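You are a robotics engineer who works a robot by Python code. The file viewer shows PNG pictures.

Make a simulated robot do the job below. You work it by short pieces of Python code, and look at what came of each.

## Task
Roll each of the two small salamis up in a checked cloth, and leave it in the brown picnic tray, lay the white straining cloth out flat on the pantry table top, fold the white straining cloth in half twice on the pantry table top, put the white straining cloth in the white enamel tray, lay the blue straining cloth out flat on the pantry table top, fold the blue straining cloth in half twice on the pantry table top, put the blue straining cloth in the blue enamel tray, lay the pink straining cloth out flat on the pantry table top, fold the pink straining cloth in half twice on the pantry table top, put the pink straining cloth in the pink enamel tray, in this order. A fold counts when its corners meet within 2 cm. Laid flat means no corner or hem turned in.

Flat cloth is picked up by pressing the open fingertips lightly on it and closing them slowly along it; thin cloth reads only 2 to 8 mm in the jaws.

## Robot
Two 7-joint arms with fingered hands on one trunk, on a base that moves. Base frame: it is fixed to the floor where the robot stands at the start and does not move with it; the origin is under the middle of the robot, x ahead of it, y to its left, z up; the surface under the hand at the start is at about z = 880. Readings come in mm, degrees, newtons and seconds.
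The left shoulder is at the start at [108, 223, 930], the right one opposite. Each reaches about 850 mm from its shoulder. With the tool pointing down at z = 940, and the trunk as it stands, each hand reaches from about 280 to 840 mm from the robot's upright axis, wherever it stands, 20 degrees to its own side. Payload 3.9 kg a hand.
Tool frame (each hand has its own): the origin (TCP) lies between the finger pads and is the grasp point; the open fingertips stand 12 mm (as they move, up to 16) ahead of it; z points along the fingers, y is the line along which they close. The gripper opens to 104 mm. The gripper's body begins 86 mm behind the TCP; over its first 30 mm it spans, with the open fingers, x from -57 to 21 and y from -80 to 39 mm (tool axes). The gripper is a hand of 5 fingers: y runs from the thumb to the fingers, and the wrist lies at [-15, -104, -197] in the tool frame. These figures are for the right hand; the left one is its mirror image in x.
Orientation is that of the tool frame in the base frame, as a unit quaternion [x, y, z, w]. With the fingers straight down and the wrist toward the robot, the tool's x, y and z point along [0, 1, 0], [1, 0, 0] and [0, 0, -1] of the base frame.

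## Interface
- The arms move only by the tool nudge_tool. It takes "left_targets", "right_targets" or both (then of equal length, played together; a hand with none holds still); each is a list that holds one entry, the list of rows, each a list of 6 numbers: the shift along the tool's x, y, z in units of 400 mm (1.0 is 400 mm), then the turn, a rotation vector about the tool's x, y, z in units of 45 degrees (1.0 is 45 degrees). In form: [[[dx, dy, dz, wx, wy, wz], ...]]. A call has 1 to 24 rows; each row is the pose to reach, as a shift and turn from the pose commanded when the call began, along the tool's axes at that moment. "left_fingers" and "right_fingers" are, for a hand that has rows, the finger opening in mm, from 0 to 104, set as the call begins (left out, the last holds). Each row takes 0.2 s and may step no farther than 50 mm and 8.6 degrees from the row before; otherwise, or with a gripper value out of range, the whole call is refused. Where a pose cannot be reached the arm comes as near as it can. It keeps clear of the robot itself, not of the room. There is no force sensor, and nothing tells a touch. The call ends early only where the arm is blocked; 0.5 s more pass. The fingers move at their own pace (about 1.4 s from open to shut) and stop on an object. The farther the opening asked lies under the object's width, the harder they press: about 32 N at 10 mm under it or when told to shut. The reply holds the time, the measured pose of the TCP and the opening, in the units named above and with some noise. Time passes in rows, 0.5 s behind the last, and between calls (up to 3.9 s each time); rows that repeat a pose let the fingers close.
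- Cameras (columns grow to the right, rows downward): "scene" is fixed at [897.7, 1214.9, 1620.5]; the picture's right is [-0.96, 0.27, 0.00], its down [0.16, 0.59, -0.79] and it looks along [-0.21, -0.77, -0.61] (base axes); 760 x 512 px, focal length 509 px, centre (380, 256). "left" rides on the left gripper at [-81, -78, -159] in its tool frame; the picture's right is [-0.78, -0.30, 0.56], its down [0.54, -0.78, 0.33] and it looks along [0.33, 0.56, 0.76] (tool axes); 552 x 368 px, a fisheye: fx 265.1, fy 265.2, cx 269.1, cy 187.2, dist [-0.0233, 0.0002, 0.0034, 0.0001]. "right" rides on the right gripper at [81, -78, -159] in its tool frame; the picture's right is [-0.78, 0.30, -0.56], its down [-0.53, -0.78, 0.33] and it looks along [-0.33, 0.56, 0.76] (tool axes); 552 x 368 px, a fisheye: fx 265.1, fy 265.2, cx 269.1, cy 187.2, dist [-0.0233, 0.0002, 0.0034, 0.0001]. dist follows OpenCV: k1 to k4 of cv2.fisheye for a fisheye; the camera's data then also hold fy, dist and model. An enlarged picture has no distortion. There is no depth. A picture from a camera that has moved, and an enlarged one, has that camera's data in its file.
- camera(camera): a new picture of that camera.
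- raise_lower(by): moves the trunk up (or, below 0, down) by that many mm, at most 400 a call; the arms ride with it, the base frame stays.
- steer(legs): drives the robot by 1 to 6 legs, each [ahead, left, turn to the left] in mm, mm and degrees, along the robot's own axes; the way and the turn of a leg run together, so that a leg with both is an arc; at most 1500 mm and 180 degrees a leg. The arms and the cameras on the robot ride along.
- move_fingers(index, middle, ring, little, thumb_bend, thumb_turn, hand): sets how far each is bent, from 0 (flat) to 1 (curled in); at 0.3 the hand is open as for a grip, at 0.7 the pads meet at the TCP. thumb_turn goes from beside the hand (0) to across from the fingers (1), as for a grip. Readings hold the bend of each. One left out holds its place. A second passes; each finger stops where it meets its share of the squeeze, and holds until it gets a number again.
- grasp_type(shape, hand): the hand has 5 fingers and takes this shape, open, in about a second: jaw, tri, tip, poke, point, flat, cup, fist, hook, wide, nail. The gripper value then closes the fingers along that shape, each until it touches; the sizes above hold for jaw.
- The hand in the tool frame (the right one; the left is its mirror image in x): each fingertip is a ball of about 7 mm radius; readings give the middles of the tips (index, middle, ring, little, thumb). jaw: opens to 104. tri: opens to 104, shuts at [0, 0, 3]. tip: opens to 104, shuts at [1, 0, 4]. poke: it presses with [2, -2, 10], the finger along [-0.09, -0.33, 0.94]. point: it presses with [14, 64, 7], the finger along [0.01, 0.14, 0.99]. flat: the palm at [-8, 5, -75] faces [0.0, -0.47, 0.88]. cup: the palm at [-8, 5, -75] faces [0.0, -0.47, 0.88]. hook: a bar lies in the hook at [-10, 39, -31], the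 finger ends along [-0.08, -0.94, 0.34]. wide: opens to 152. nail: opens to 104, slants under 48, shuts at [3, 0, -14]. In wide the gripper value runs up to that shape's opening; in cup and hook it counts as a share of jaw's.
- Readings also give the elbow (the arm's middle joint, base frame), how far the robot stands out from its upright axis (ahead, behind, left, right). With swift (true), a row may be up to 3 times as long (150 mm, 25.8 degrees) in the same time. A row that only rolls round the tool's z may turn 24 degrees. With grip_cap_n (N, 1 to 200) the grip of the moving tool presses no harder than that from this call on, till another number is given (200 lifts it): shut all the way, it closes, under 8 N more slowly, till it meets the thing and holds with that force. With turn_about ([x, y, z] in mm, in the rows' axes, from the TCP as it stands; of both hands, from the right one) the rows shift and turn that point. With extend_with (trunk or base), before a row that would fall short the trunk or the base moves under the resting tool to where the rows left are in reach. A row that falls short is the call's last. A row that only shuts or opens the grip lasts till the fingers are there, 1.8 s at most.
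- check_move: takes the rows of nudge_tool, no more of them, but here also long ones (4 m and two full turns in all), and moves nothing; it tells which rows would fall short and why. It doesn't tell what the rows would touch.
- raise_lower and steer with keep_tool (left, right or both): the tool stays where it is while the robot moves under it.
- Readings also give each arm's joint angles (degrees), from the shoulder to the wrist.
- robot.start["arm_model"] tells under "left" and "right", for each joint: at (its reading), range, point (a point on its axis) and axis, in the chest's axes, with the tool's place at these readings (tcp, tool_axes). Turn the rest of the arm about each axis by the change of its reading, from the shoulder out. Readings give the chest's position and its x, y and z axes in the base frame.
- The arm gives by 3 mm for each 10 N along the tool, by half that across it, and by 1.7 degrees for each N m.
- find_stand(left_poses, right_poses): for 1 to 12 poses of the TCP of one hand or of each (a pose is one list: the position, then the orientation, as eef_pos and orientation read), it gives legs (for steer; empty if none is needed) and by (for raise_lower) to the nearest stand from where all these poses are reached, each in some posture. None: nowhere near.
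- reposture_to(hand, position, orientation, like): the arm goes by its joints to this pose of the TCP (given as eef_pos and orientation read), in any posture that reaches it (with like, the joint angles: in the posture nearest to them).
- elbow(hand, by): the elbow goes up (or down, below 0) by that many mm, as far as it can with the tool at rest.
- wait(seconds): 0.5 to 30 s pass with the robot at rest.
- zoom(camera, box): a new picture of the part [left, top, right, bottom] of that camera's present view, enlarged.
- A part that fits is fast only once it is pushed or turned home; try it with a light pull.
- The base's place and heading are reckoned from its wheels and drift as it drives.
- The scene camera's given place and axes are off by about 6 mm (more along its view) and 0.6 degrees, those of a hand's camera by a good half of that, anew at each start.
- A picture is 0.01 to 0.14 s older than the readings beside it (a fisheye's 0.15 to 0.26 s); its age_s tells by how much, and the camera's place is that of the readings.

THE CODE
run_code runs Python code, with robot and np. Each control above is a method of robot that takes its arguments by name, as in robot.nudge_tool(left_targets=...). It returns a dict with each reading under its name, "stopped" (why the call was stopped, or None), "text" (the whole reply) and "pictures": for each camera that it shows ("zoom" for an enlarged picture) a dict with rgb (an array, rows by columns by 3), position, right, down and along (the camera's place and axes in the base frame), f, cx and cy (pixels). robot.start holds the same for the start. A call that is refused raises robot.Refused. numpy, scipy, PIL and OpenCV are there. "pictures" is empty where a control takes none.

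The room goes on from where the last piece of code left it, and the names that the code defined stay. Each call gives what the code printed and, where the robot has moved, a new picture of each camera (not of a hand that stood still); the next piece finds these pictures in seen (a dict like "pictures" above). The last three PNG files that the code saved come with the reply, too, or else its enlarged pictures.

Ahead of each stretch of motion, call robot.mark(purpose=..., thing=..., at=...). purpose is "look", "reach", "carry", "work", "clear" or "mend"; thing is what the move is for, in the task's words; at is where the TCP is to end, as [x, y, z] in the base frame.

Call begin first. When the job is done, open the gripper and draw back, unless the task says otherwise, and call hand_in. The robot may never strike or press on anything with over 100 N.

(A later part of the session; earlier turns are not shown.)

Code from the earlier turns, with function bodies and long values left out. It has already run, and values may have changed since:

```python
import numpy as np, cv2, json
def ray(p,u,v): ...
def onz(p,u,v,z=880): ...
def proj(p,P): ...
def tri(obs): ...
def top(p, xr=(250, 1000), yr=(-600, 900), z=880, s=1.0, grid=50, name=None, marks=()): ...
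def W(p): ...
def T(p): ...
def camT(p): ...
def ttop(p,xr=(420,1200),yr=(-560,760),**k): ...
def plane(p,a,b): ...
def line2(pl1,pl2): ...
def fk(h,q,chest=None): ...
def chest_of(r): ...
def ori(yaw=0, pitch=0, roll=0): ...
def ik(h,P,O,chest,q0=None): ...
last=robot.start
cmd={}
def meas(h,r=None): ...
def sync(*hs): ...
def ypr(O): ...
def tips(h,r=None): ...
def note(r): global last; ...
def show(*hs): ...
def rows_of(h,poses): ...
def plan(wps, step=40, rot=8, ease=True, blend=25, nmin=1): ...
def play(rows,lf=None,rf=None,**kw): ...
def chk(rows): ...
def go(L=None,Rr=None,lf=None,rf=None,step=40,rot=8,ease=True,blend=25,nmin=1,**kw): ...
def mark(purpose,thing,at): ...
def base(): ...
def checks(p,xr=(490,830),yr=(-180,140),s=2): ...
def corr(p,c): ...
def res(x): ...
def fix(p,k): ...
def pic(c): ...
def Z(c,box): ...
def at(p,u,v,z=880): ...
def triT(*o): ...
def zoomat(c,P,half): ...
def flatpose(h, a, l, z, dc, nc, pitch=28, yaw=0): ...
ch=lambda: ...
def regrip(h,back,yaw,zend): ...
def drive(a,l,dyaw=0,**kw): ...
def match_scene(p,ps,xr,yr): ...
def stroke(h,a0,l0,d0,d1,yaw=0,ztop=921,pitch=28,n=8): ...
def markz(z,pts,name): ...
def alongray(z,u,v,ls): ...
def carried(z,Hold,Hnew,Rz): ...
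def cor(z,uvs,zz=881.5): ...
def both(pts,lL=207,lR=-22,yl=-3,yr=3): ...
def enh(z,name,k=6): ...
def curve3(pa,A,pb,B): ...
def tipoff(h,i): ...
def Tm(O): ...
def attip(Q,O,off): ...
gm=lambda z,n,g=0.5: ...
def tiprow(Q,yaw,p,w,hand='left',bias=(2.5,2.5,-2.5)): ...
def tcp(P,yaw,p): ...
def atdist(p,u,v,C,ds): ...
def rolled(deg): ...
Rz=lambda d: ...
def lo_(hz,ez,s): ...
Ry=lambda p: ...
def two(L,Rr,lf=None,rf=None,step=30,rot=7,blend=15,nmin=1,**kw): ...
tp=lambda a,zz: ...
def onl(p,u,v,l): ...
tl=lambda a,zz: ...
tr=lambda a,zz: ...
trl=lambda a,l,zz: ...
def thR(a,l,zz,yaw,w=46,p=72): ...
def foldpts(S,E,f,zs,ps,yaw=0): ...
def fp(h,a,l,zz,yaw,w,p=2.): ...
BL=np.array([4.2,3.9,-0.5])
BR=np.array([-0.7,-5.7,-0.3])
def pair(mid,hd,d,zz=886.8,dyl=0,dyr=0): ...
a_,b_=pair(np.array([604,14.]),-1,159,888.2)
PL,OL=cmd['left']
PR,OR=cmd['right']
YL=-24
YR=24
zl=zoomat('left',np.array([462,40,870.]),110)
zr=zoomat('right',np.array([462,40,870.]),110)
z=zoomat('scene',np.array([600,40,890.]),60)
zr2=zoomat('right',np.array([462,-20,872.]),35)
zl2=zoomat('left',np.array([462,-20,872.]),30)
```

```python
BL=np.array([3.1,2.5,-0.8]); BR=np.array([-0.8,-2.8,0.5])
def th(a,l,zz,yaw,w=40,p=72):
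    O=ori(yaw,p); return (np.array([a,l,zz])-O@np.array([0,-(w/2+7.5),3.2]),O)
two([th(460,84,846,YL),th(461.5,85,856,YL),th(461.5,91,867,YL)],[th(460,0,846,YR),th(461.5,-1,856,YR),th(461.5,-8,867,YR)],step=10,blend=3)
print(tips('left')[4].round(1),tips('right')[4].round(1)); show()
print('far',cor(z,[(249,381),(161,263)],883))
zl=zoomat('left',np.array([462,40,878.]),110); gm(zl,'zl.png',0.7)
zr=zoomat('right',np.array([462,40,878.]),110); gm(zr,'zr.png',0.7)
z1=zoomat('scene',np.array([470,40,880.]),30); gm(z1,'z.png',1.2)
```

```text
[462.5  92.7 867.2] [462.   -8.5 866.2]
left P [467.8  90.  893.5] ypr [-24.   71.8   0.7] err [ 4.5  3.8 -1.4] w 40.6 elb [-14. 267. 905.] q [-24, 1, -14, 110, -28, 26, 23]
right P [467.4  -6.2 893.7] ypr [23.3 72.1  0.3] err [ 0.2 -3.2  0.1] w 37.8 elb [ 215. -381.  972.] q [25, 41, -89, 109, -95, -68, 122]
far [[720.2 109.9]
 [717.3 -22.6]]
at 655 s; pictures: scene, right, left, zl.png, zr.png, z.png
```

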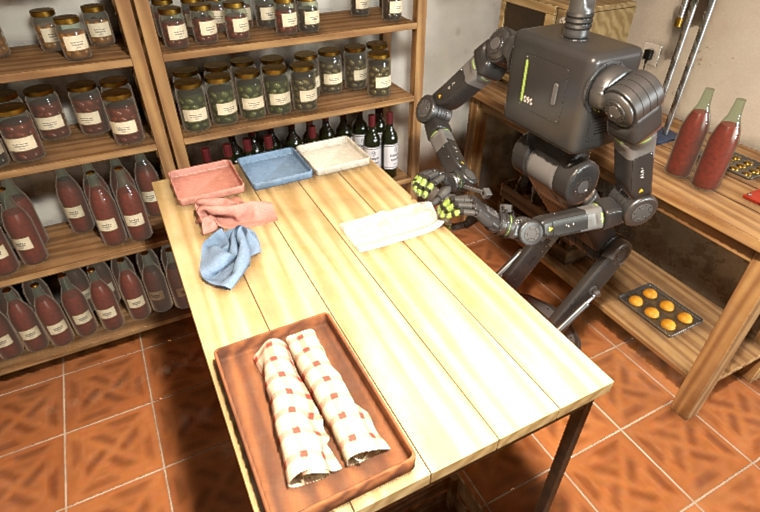

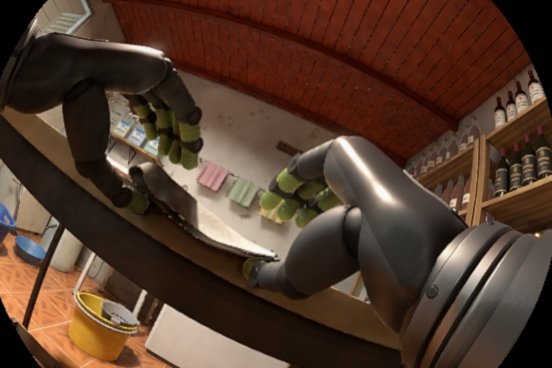

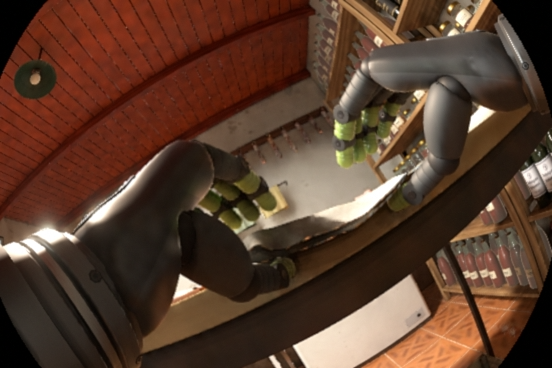

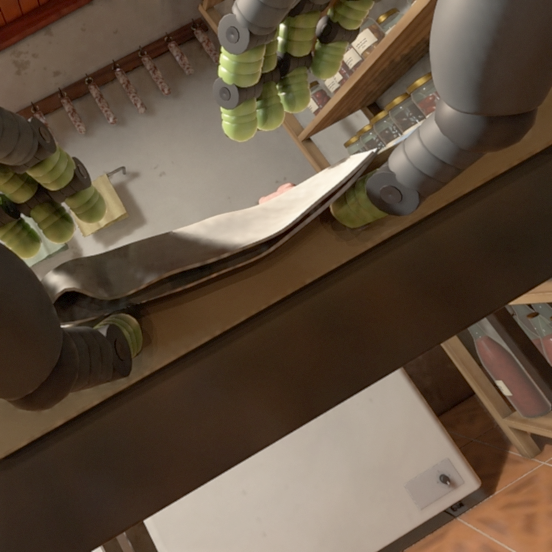

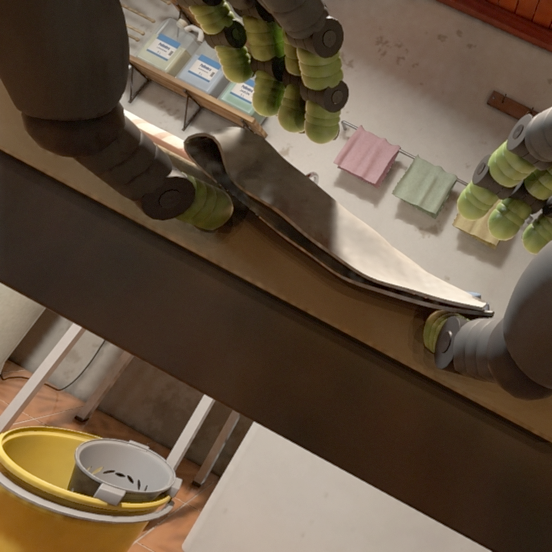

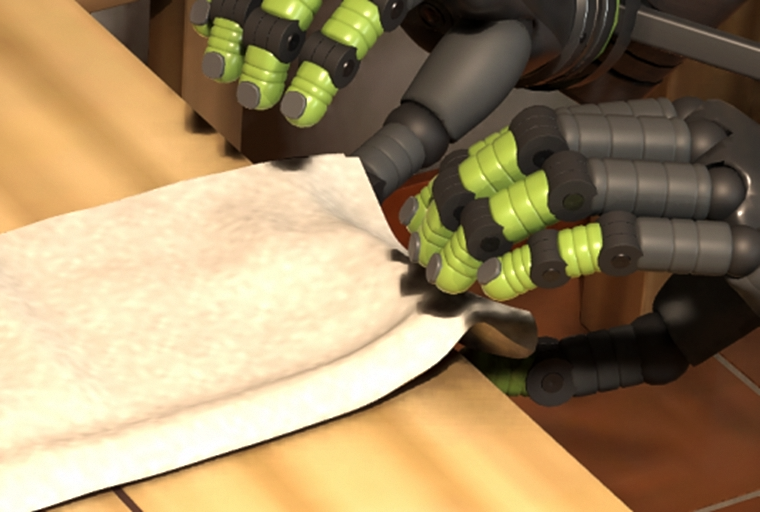

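```python
BL=np.array([4,3.3,-1]); BR=np.array([-0.3,-3,0.3])
two([((464,91,893),ori(YL,72))],[((464,-7,893),ori(YR,72))],lf=0,rf=0,grip_cap_n=14,nmin=5)
show(); print(tips('left').round(1)); print(tips('right').round(1))
zl=zoomat('left',np.array([462,40,885.]),110); gm(zl,'zl.png',0.7)
zr=zoomat('right',np.array([462,40,885.]),110); gm(zr,'zr.png',0.7)
z=zoomat('scene',np.array([590,40,890.]),55); gm(z,'z.png',1.4)
```

```text
left P [463.3  90.  892.6] ypr [-24.   71.6   0.7] err [ 3.3  2.3 -1.4] w 0.4 elb [-17. 271. 907.] q [-25, 2, -14, 110, -27, 26, 23]
right P [462.4  -7.3 893.3] ypr [23.4 72.3  0.3] err [-1.9 -3.3  0.6] w 0.2 elb [ 213. -381.  974.] q [25, 41, -89, 110, -95, -68, 122]
[[464.7  82.8 893. ]
 [472.2  97.5 892.4]
 [474.7 115.5 892.9]
 [470.5 132.9 899. ]
 [464.3  88.2 879. ]]
[[464.    1.6 894.7]
 [471.2 -15.5 893.7]
 [472.8 -32.8 893. ]
 [468.9 -49.9 897.4]
 [462.8  -5.4 882.7]]
at 660 s; pictures: scene, right, left, zl.png, zr.png, z.png
```

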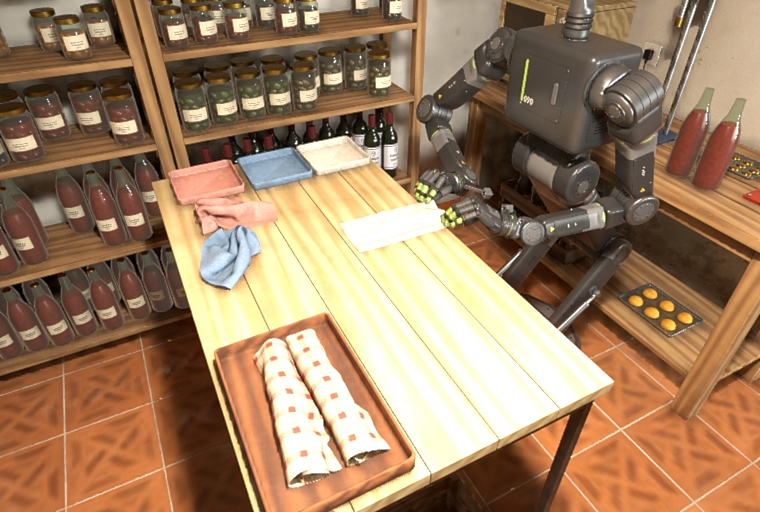

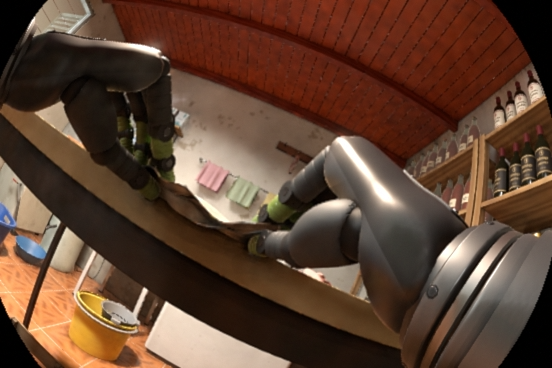

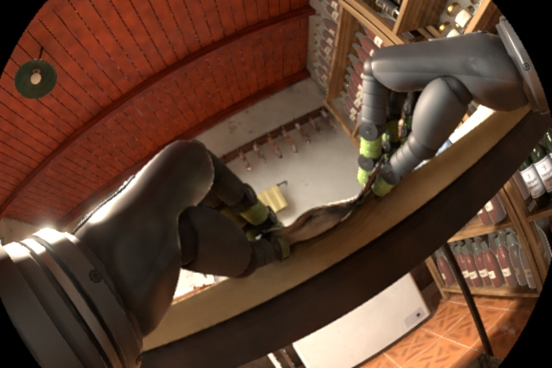

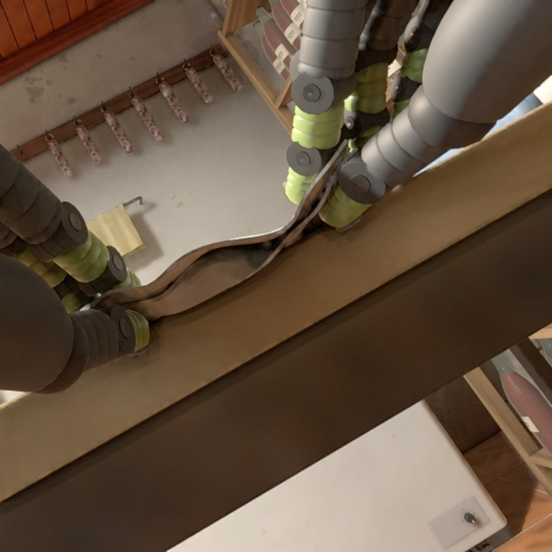

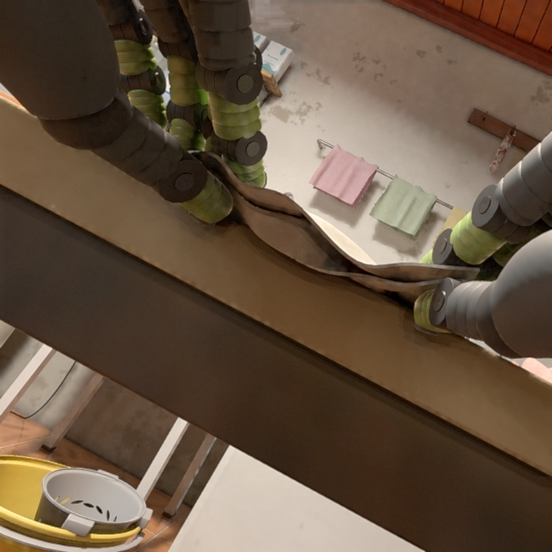

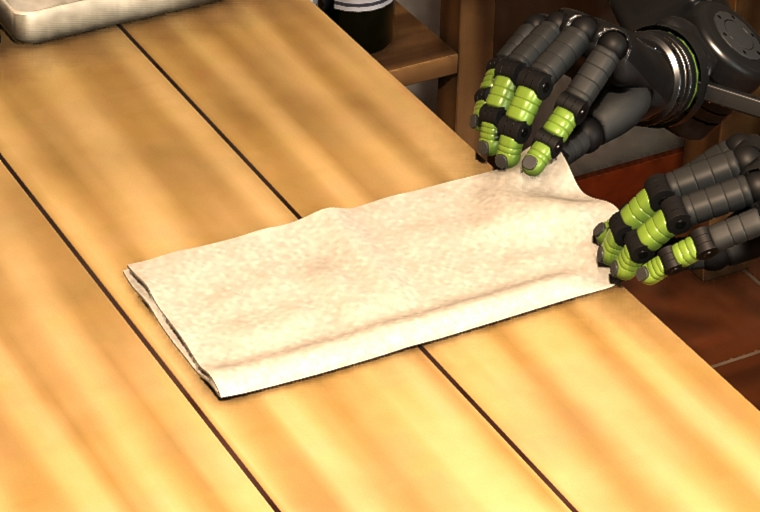

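```python
print('far',cor(z,[(221,397),(124,269)],883))
def foldpts2(S,E,f,zs,ps,yaw):
    S=np.array(S,float);E=np.array(E,float)
    return [(np.r_[S+(E-S)*fi,zi],Ry(pi-72)@ori(yaw,72)) for fi,zi,pi in zip(f,zs,ps)]
f=[0.03,0.18,0.46,0.75,0.86]; zs=[915,953,965,942,928]; ps=[62,38,8,-10,-15]
BL=np.array([4,2.5,-0.3]); BR=np.array([-1.2,-4,0.3])
SL,EL=(463.5,91.5),(697,93); SR,ER=(462.5,-8),(694,-8)
rows=plan({'left':[(p-BL,o) for p,o in foldpts2(SL,EL,f,zs,ps,YL)],'right':[(p-BR,o) for p,o in foldpts2(SR,ER,f,zs,ps,YR)]},17,6.5,True,15)
print(chk(rows)[:600])
qr=np.array(last['right_joint angles']); ql=np.array(last['left_joint angles'])
for (PL,OL_),(PR,OR_) in list(zip(rows['left'],rows['right']))[::2]:
    ql,e1,el1=ik('left',np.array(PL,float),OL_,ch(),ql); qr,e2,el2=ik('right',np.array(PR,float),OR_,ch(),qr)
    print(np.round(PL),ql.round().astype(int).tolist(),round(e1,1),el1.round(),qr.round().astype(int).tolist(),round(e2,1))
```

```text
far [[720.3 109.9]
 [718.2 -22.3]]
every row is in reach
left fingertips at the last pose, as now bent (base frame): [[635.0, 217.0, 925.0], [631.0, 231.0, 919.0], [628.0, 249.0, 917.0], [630.0, 267.0, 921.0], [620.0, 220.0, 926.0]]
right fingertips at the last pose, as now bent (base frame): [[651.0, 131.0, 927.0], [653.0, 115.0, 919.0], [656.0, 98.0, 916.0], [664.0, 82.0, 921.0], [640.0, 123.0, 926.0]]
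[463.  88. 902.] [-25, 3, -16, 114, -27, 19, 25] 0.0 [-24. 276. 906.] [26, 42, -88, 113, -89, -64, 118] 0.0
[476.  89. 926.] [-19, 12, -23, 125, -20, -9, 28] 0.0 [  9. 323. 900.] [32, 45, -86, 125, -64, -60, 107] 0.0
[495.  89. 946.] [-8, 16, -26, 132, -7, -36, 28] 0.0 [ 71. 344. 892.] [42, 46, -84, 131, -36, -61, 98] 0.0
[520.  89. 957.] [5, 15, -25, 131, 5, -58, 29] 0.0 [144. 339. 892.] [53, 46, -82, 130, -9, -61, 93] 0.0
[548.  90. 962.] [17, 12, -23, 125, 16, -75, 30] 0.0 [213. 325. 906.] [62, 44, -80, 124, 17, -58, 87] 0.0
[577.  90. 962.] [28, 9, -21, 114, 23, -86, 31] 0.0 [266. 310. 928.] [69, 41, -79, 113, 39, -57, 78] 0.0
[608.  90. 951.] [35, 7, -20, 101, 27, -89, 30] 0.0 [301. 299. 950.] [71, 37, -78, 100, 54, -56, 68] 0.0
[640.  90. 939.] [42, 5, -19, 86, 31, -90, 28] 0.0 [333. 286. 976.] [72, 31, -77, 85, 67, -58, 57] 0.0
[660.  90. 928.] [46, 4, -18, 76, 32, -89, 26] 0.0 [350. 279. 994.] [73, 27, -76, 75, 73, -59, 49] 0.0
at 664 s; pictures: scene
```

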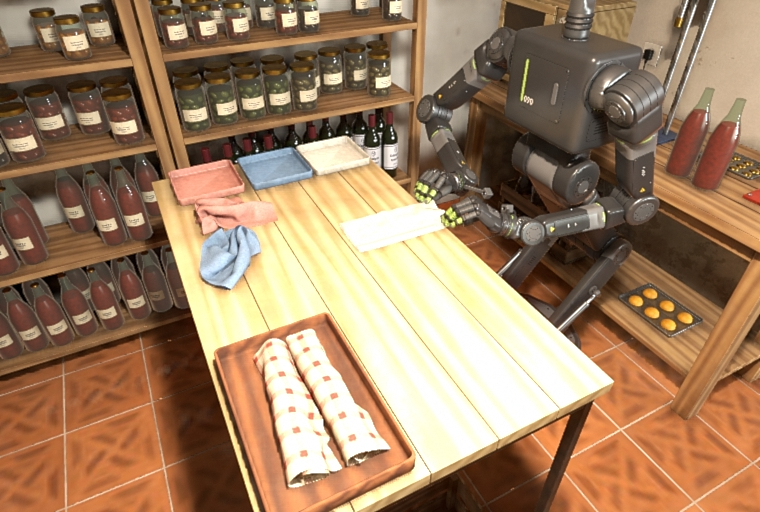

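```python
mark('work','white straining cloth, second fold',(695,43,905))
play(rows); show()
z=zoomat('scene',np.array([640,40,895.]),45); gm(z,'z.png',1.2)
pl=pic('left'); pr=pic('right')
```

```text
left P [666.   93.4 927. ] ypr [ -1.5 -14.9 -23.5] err [ 5.7  3.1 -1.3] w 0.4 elb [ 364.  326. 1016.] q [51, 13, -32, 76, 44, -83, 34]
right P [663.3  -7.5 929.1] ypr [  1.1 -14.8  24.4] err [ 0.5 -3.5  1.4] w 0.2 elb [ 392. -320. 1122.] q [73, 28, -76, 77, 73, -58, 51]
at 669 s; pictures: scene, right, left, z.png
```

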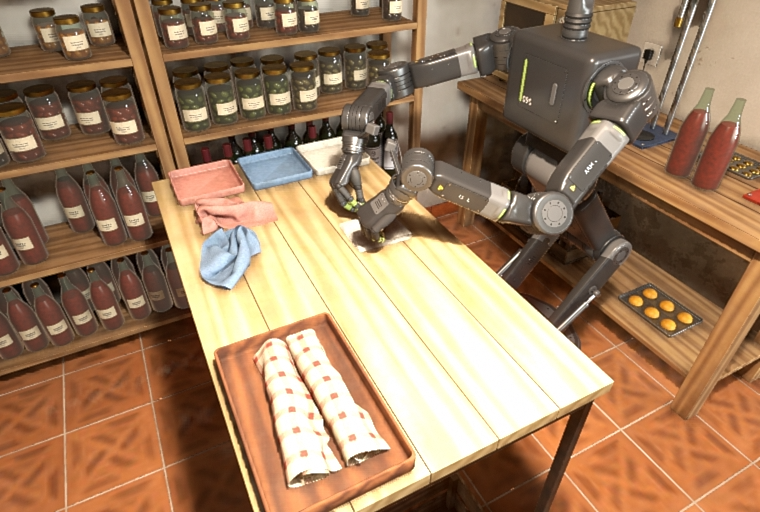

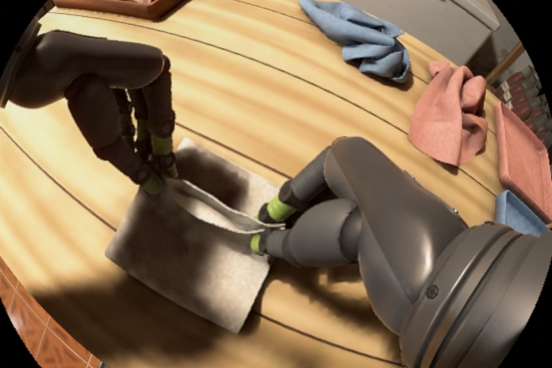

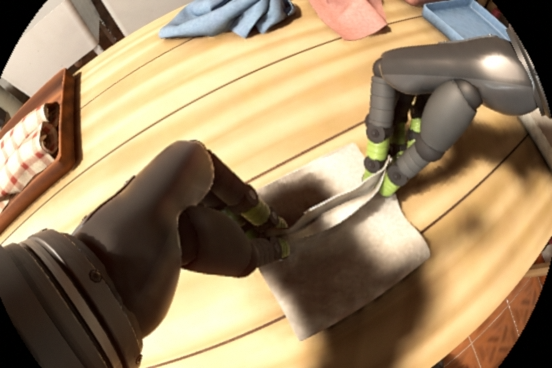

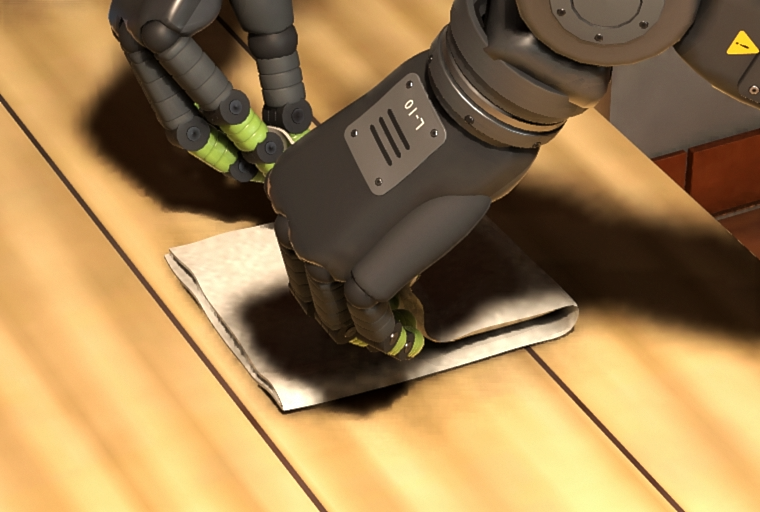

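```python
print('FL',triT((z,282,411),(pr,186,137)),'FR',triT((z,168,250),(pl,354,143)))
print('foldL',triT((z,578,315),(pl,301,341)),'foldR',triT((pr,237,335),(pl,431,256)))
print(tips('left').round(1)); print(tips('right').round(1))
zl=zoomat('left',np.array([660,40,925.]),60); gm(zl,'zl.png',0.8)
zr=zoomat('right',np.array([660,45,925.]),60); gm(zr,'zr.png',0.7)
```

```text
FL (array([721.2, 110.1, 882.7]), [0.1, 0.1]) FR (array([715.4, -25.7, 881.7]), [0.2, 0.2])
foldL (array([577. , 111.6, 888.1]), [1.5, 1.5]) foldR (array([580.5, -25.8, 895.4]), [0.1, 0.1])
[[668.5  83.7 924.1]
 [666.6 102.1 917.2]
 [666.6 118.9 915.8]
 [672.3 136.4 920.4]
 [653.4  91.5 925.3]]
[[666.1   1.8 928.6]
 [664.2 -15.5 920.2]
 [663.6 -32.8 918.3]
 [667.9 -49.9 922. ]
 [654.8  -5.9 926.7]]
at 669 s; pictures: zl.png, zr.png
```

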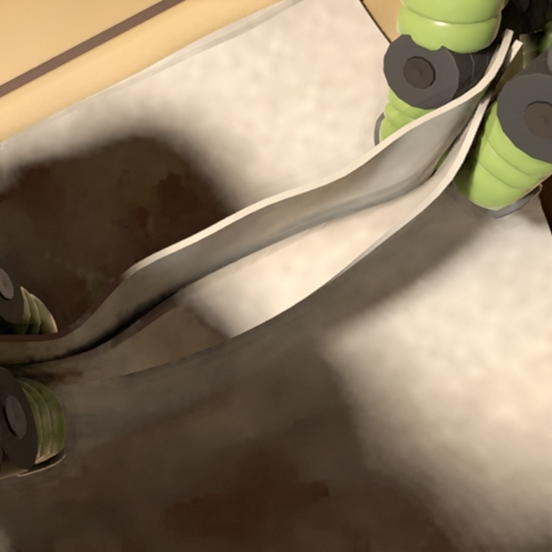

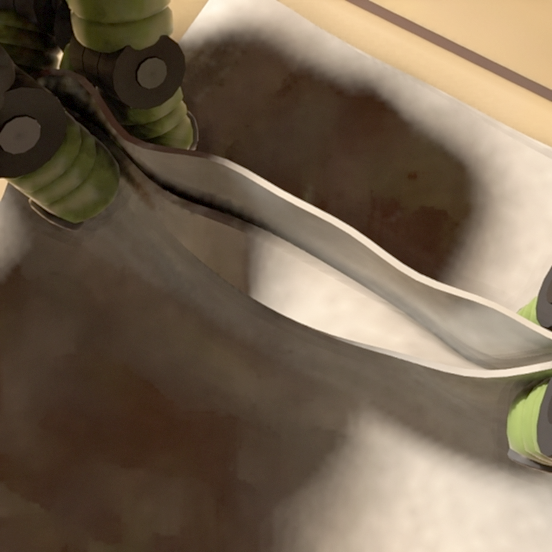

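```python
BL=np.array([5,3,-1]); BR=np.array([0,-3.5,1])
oL=lambda p:Ry(p-72)@ori(YL,72); oR=lambda p:Ry(p-72)@ori(YR,72)
two([((683,94,916),oL(-17)),((696,94,907),oL(-18))],[((679,-9,916),oR(-17)),((690,-9,907),oR(-18))],step=9,blend=5)
show()
z=zoomat('scene',np.array([640,40,895.]),45); gm(z,'z.png',1.0)
pl=pic('left'); pr=pic('right')
```

```text
left P [697.3  91.6 906.2] ypr [  0.1 -18.1 -23.6] err [ 6.3  0.6 -1.8] w 0.4 elb [ 383.  309. 1035.] q [55, 9, -32, 61, 45, -79, 29]
right P [692.   -9.3 904.7] ypr [ -0.6 -17.9  24.1] err [ 2.  -3.8 -1.3] w 0.2 elb [ 404. -289. 1116.] q [72, 22, -75, 63, 77, -59, 42]
at 671 s; pictures: scene, right, left, z.png
```

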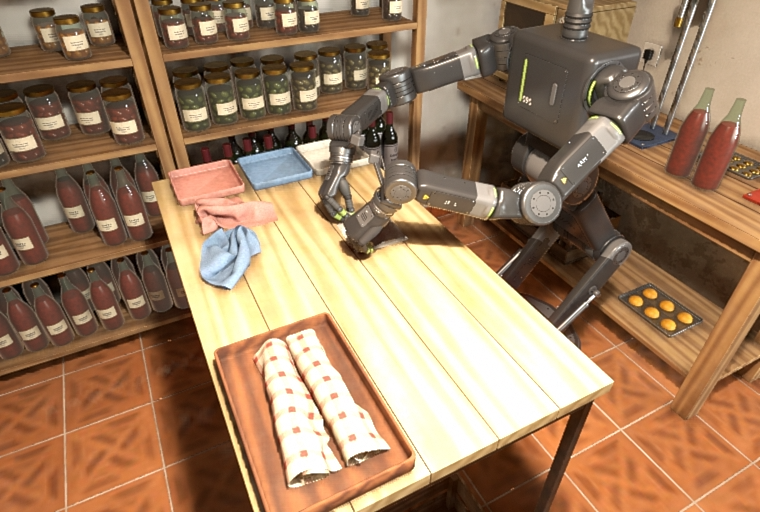

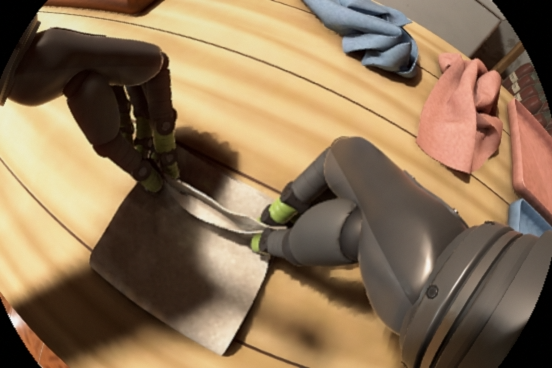

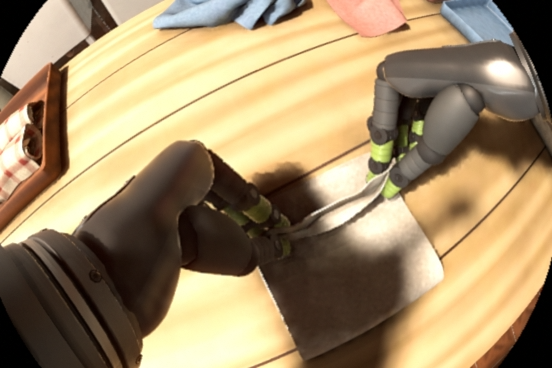

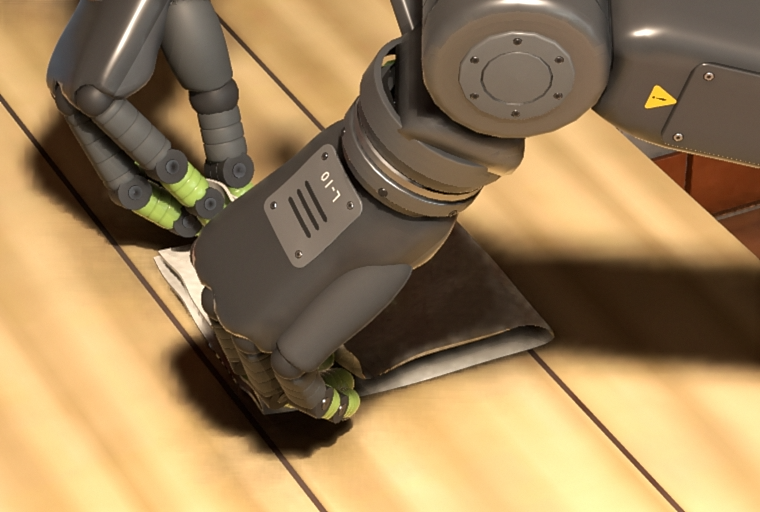

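```python
print('FL',cor(z,[(264,413)],882.5),'FR',cor(z,[(155,256)],882.5))
print('foldL',triT((z,553,336),(pl,305,361)),'foldR',triT((pr,224,356),(pl,443,276)))
```

```text
FL [[728.6 107.6]] FR [[723.1 -23. ]]
foldL (array([590.6, 115.6, 884.5]), [2.7, 2.7]) foldR (array([586.7, -24.6, 885.6]), [0.1, 0.1])
at 671 s; pictures: none, as the robot has not moved
```

```python
BL=np.array([6,1,-1.5]); BR=np.array([1.5,-3.8,-0.8])
mark('clear','white straining cloth',(750,43,945))
two([((702,92.5,906),oL(-16))],[((696,-9,906),oR(-16))],lf=22,rf=22,nmin=2)
two([((720,92,904),oL(-9)),((748,92,902.5),oL(-3)),((755,125,945),ori(-3,3,-18))],[((714,-8,904),oR(-9)),((742,-8,902.5),oR(-3)),((750,-35,945),ori(3,3,18))],step=13,blend=6)
show()
z=zoomat('scene',np.array([660,40,895.]),45); gm(z,'z.png',1.0)
zl=zoomat('left',np.array([680,45,885.]),100); gm(zl,'zl.png',1.0)
zr=zoomat('right',np.array([680,45,885.]),100); gm(zr,'zr.png',0.8)
```

```text
left P [752.3 126.7 946.8] ypr [ -3.    2.9 -17.4] err [3.3 2.7 0.3] w 21.3 elb [ 379.  322. 1030.] q [55, 12, -33, 69, 33, -68, 30]
right P [746.1 -37.6 945.1] ypr [ 2.3  2.8 18.3] err [-2.4 -6.4 -0.7] w 22.9 elb [ 399. -307. 1131.] q [75, 26, -78, 71, 57, -50, 54]
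at 676 s; pictures: scene, right, left, z.png, zl.png, zr.png
```

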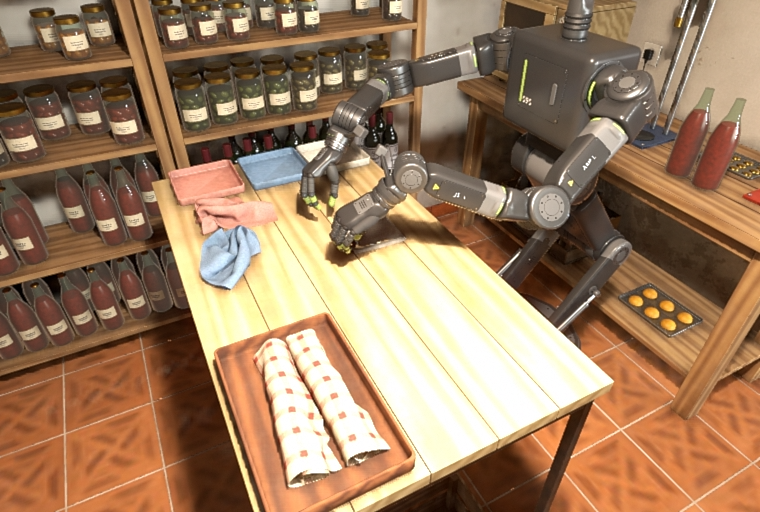

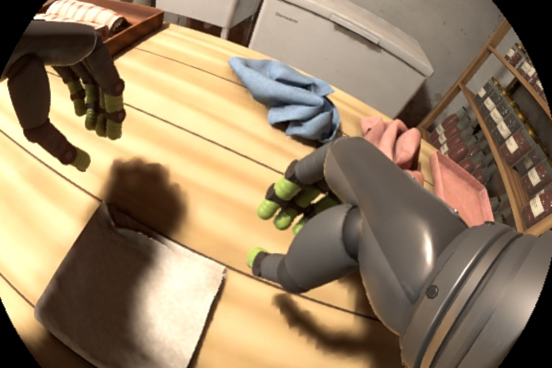

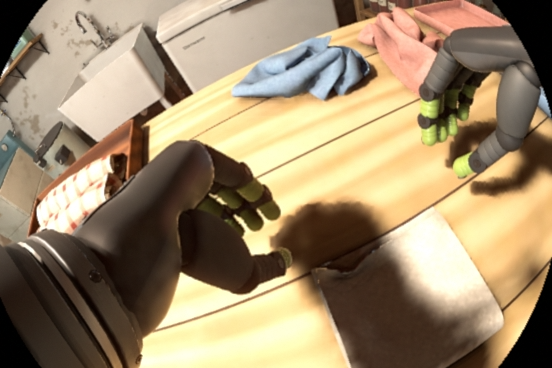

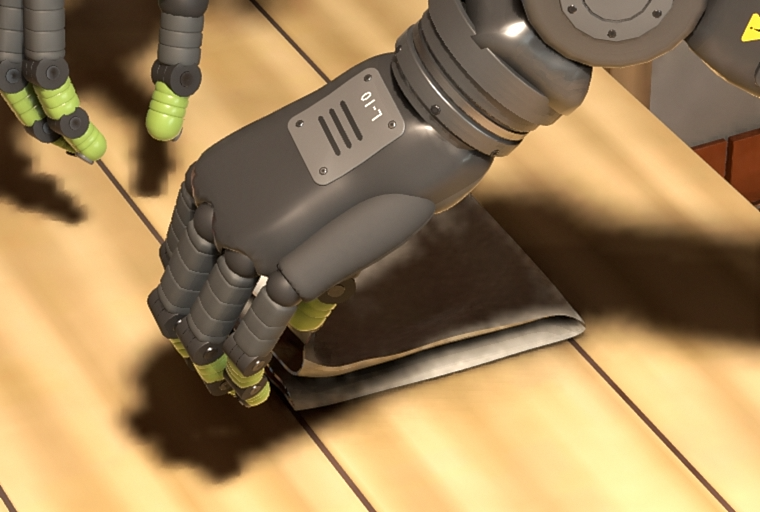

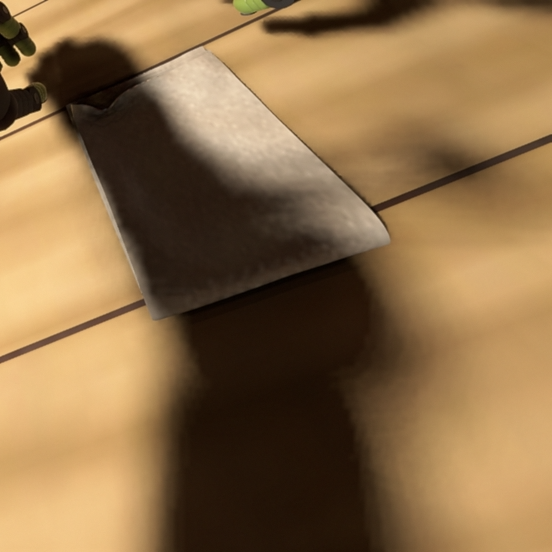

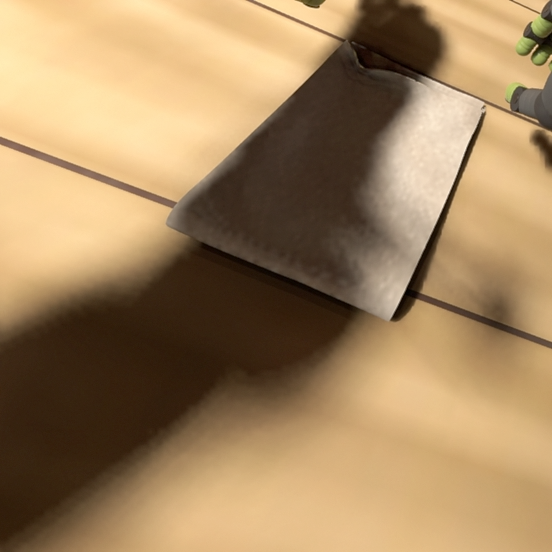

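```python
zl=zoomat('left',np.array([722,90,890.]),40); gm(zl,'zl.png',0.5)
zr=zoomat('right',np.array([722,90,890.]),35); gm(zr,'zr.png',0.5)
zr2=zoomat('right',np.array([722,-15,888.]),30); gm(zr2,'zr2.png',0.9)
```

```text
at 676 s; pictures: zl.png, zr.png, zr2.png
```

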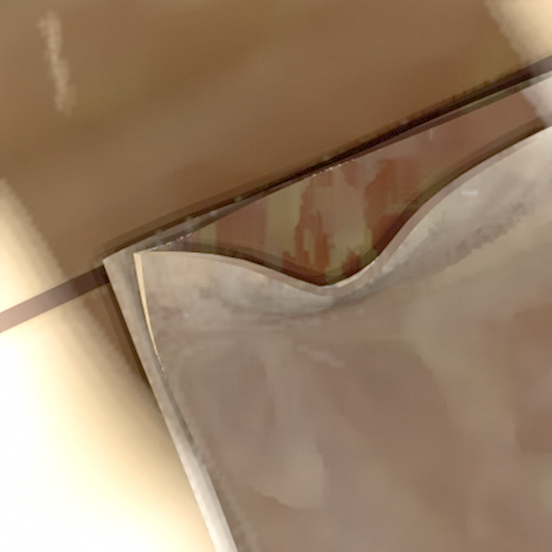

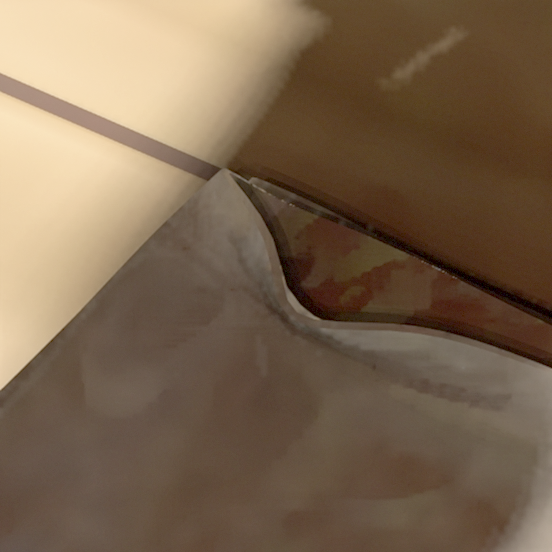

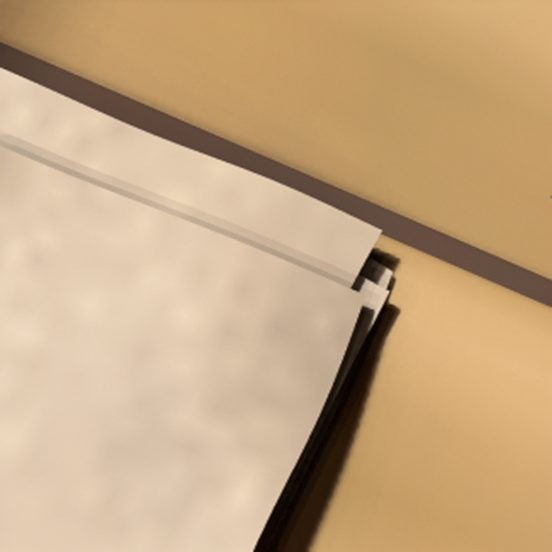

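```python
print('top corner',triT((zl,138,253),(zr,226,171)),'dent',triT((zl,328,289),(zr,296,306)))
print('bottom corner',cor(zl,[(104,260)],882.5), cor(z,[(296,411)],882))
print(curve3(zl,[(200,254),(270,273),(328,289),(380,260),(450,183),(540,131)],zr,[(226,171),(262,215),(282,270),(296,306),(320,323),(400,328),(470,340),(550,368)]).round(1))
print('corners R',cor(zr2,[(381,231),(363,294),(389,291),(392,271)],886))
```

```text
top corner (array([725.6, 104.8, 900.1]), [0.4, 0.4]) dent (array([711.4,  83.2, 898.4]), [0.6, 0.6])
bottom corner [[731.3 110.7]] [[734.1 111.5]]
[[7.225e+02 9.700e+01 8.963e+02 0.000e+00]
 [7.164e+02 8.930e+01 8.957e+02 0.000e+00]
 [7.126e+02 8.290e+01 8.920e+02 4.000e-01]
 [7.085e+02 7.650e+01 9.121e+02 0.000e+00]
 [7.056e+02 6.900e+01 9.454e+02 0.000e+00]
 [7.021e+02 6.200e+01 9.646e+02 0.000e+00]]
corners R [[729.  -22.8]
 [721.9 -23.8]
 [723.3 -26.3]
 [725.4 -25.7]]
at 676 s; pictures: none, as the robot has not moved
```

```python
BL=np.array([4.5,2.5,-0.5]); BR=np.array([-1,-4,0])
YL=-28;YR=28
mark('work','white straining cloth, smooth the folded corner',(748,86,905))
tw=lambda a,l,zz:th(a,l,zz,-10,40,12)
two([((735,105,945),ori(-6,8,-8)),tw(692,85,920),tw(693,84,897),tw(722,86,895.5),tw(720,86,891.5)],
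    [((680,-80,960),ori(10,12,8)),((590,-90,965),ori(20,28)),((510,-70,950),ori(26,45)),((445,-35,915),ori(YR,64)),((428,-18,880),ori(YR,72))],lf=40,rf=40,step=20,rot=7,blend=4)
show(); print(tips('left').round(1))
zl=zoomat('left',np.array([722,90,890.]),45); gm(zl,'zl.png',0.6)
z=zoomat('scene',np.array([680,60,895.]),35); gm(z,'z.png',1.0)
```

```text
left P [744.1  78.8 902.6] ypr [-9.9 11.5  0.2] err [ 2.7 -0.1  1.8] w 40.6 elb [ 370.  298. 1013.] q [52, 8, -45, 71, 14, -62, 32]
right P [429.6 -17.7 879.6] ypr [27.6 72.2  0.3] err [ 0.6 -3.7 -0.4] w 40.4 elb [ 175. -399.  975.] q [17, 45, -85, 110, -105, -64, 128]
[[770.5  68.9 903.6]
 [773.1  85.7 903.9]
 [775.4 101.7 908.3]
 [778.3 116.  920.6]
 [717.6  82.7 894.5]]
at 681 s; pictures: scene, right, left, zl.png, z.png
```

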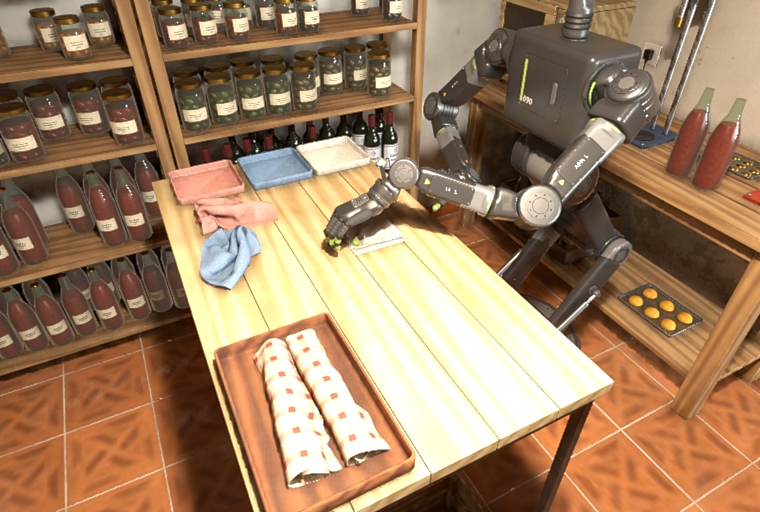

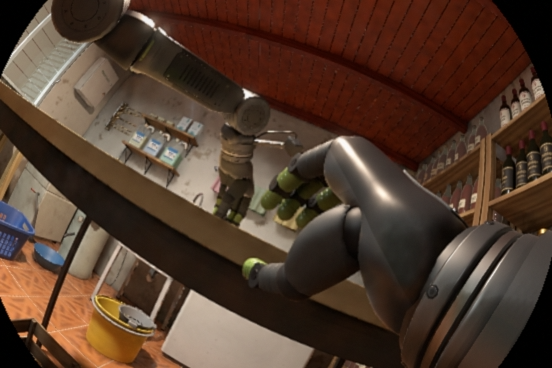

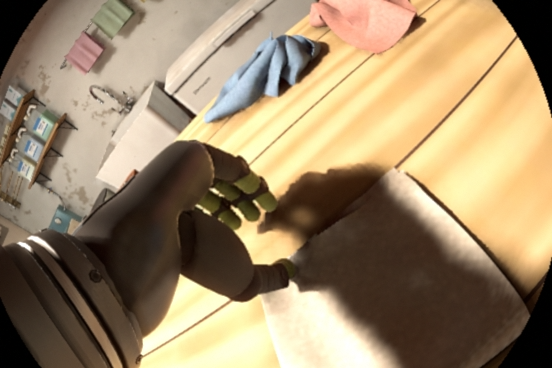

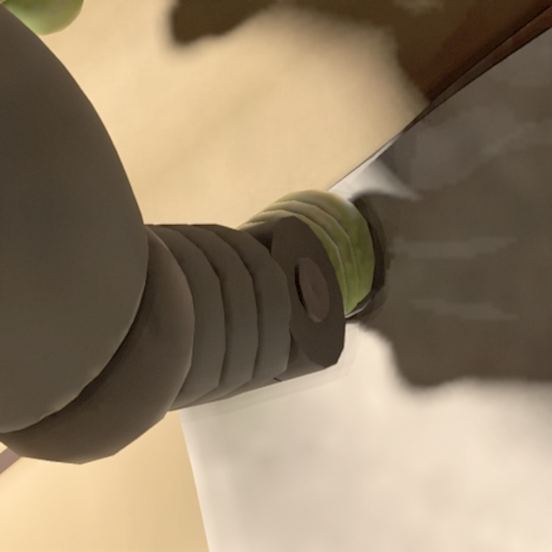

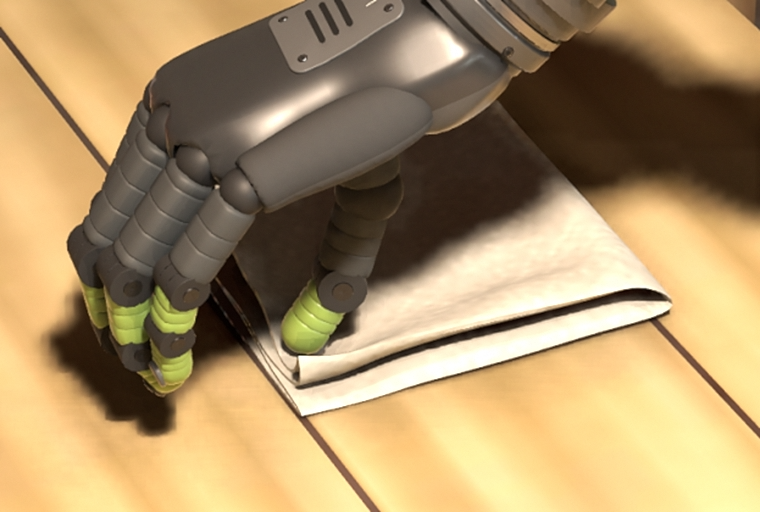

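```python
mark('reach','white straining cloth, folded square',(662,41,903))
two([tw(719,85,915),((690,55,925),ori(-4,5)),fp('left',690,44,903,0,40,2.5)],None,step=16,blend=6)
show('left'); print(tips('left').round(1))
z=zoomat('scene',np.array([660,45,890.]),35); gm(z,'z.png',1.1)
zl=zoomat('left',np.array([660,45,890.]),150); gm(zl,'zl.png',0.8)
```

```text
left P [661.5  43.5 905.8] ypr [-0.4  2.6  0.5] err [ 3.7  4.5 -0.5] w 39.1 elb [ 359.  275. 1001.] q [48, 4, -47, 83, 8, -86, 46]
[[689.1  38.1 902.4]
 [688.9  55.1 902.9]
 [689.2  71.2 907.4]
 [691.5  85.8 919.6]
 [633.2  44.4 902.5]]
at 684 s; pictures: scene, left, z.png, zl.png
```

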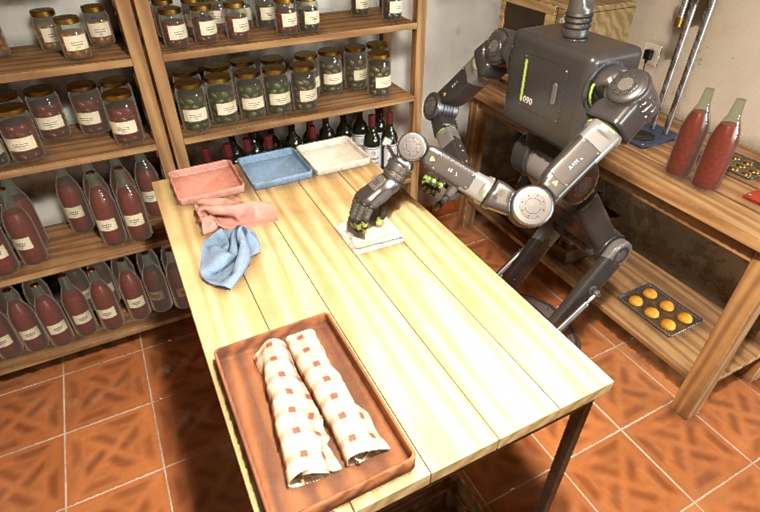

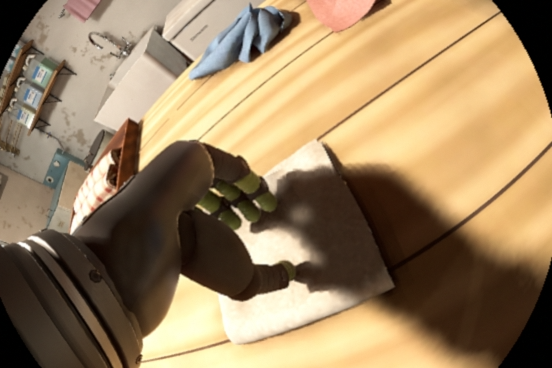

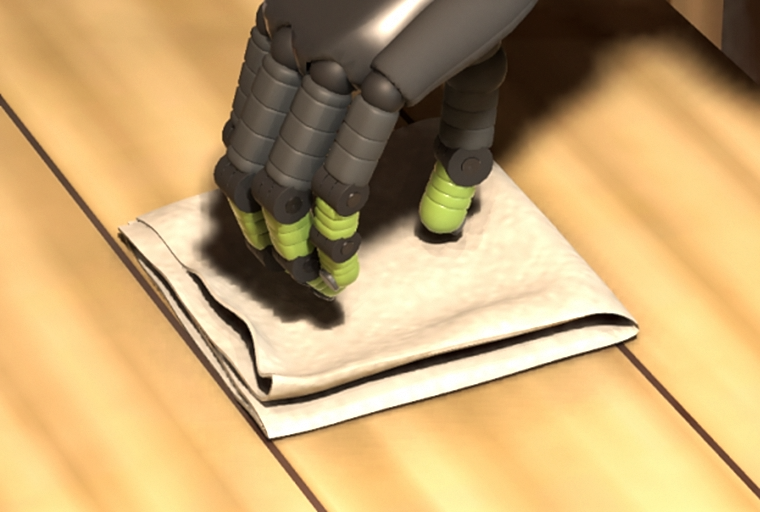

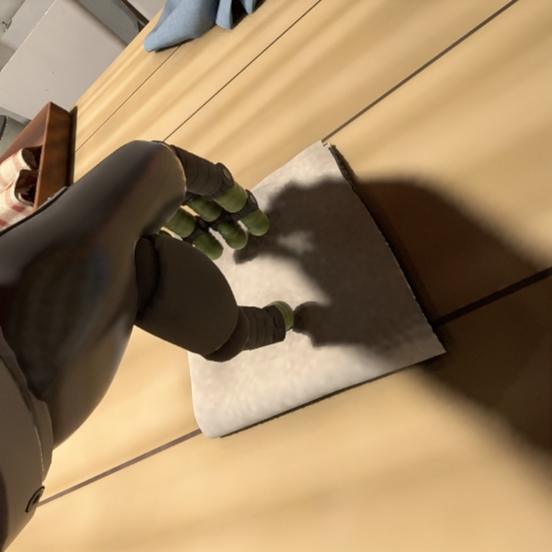

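```python
BL=np.array([3.7,4,-0.5])
mark('work','white straining cloth, draw the folded square to the table edge',(520,43,894))
two([fp('left',690,45,890.7,0,40,2.5)],None,step=7)
show('left')
two([fp('left',546,45,890.7,1.5,40,2.5)],None,step=16)
show('left'); print(tips('left').round(1))
z=zoomat('scene',np.array([510,45,885.]),35); gm(z,'z.png',1.1)
zr=zoomat('right',np.array([460,43,875.]),110); gm(zr,'zr.png',0.7)
zl=zoomat('left',np.array([480,45,885.]),120); gm(zl,'zl.png',0.8)
```

```text
left P [662.9  42.  895.5] ypr [-0.4  2.6  0.5] err [4.2 3.5 1.5] w 39.3 elb [354. 270. 996.] q [48, 4, -48, 81, 8, -84, 46]
left P [517.8  41.5 895.5] ypr [1.2 2.5 0.4] err [3.  3.7 1.5] w 39.1 elb [302. 299. 948.] q [35, 9, -55, 112, 0, -103, 56]
[[545.4  36.9 892.1]
 [544.8  53.9 892.6]
 [544.7  70.  897. ]
 [546.6  84.6 909.2]
 [489.8  41.6 891.4]]
at 687 s; pictures: scene, left, z.png, zr.png, zl.png
```

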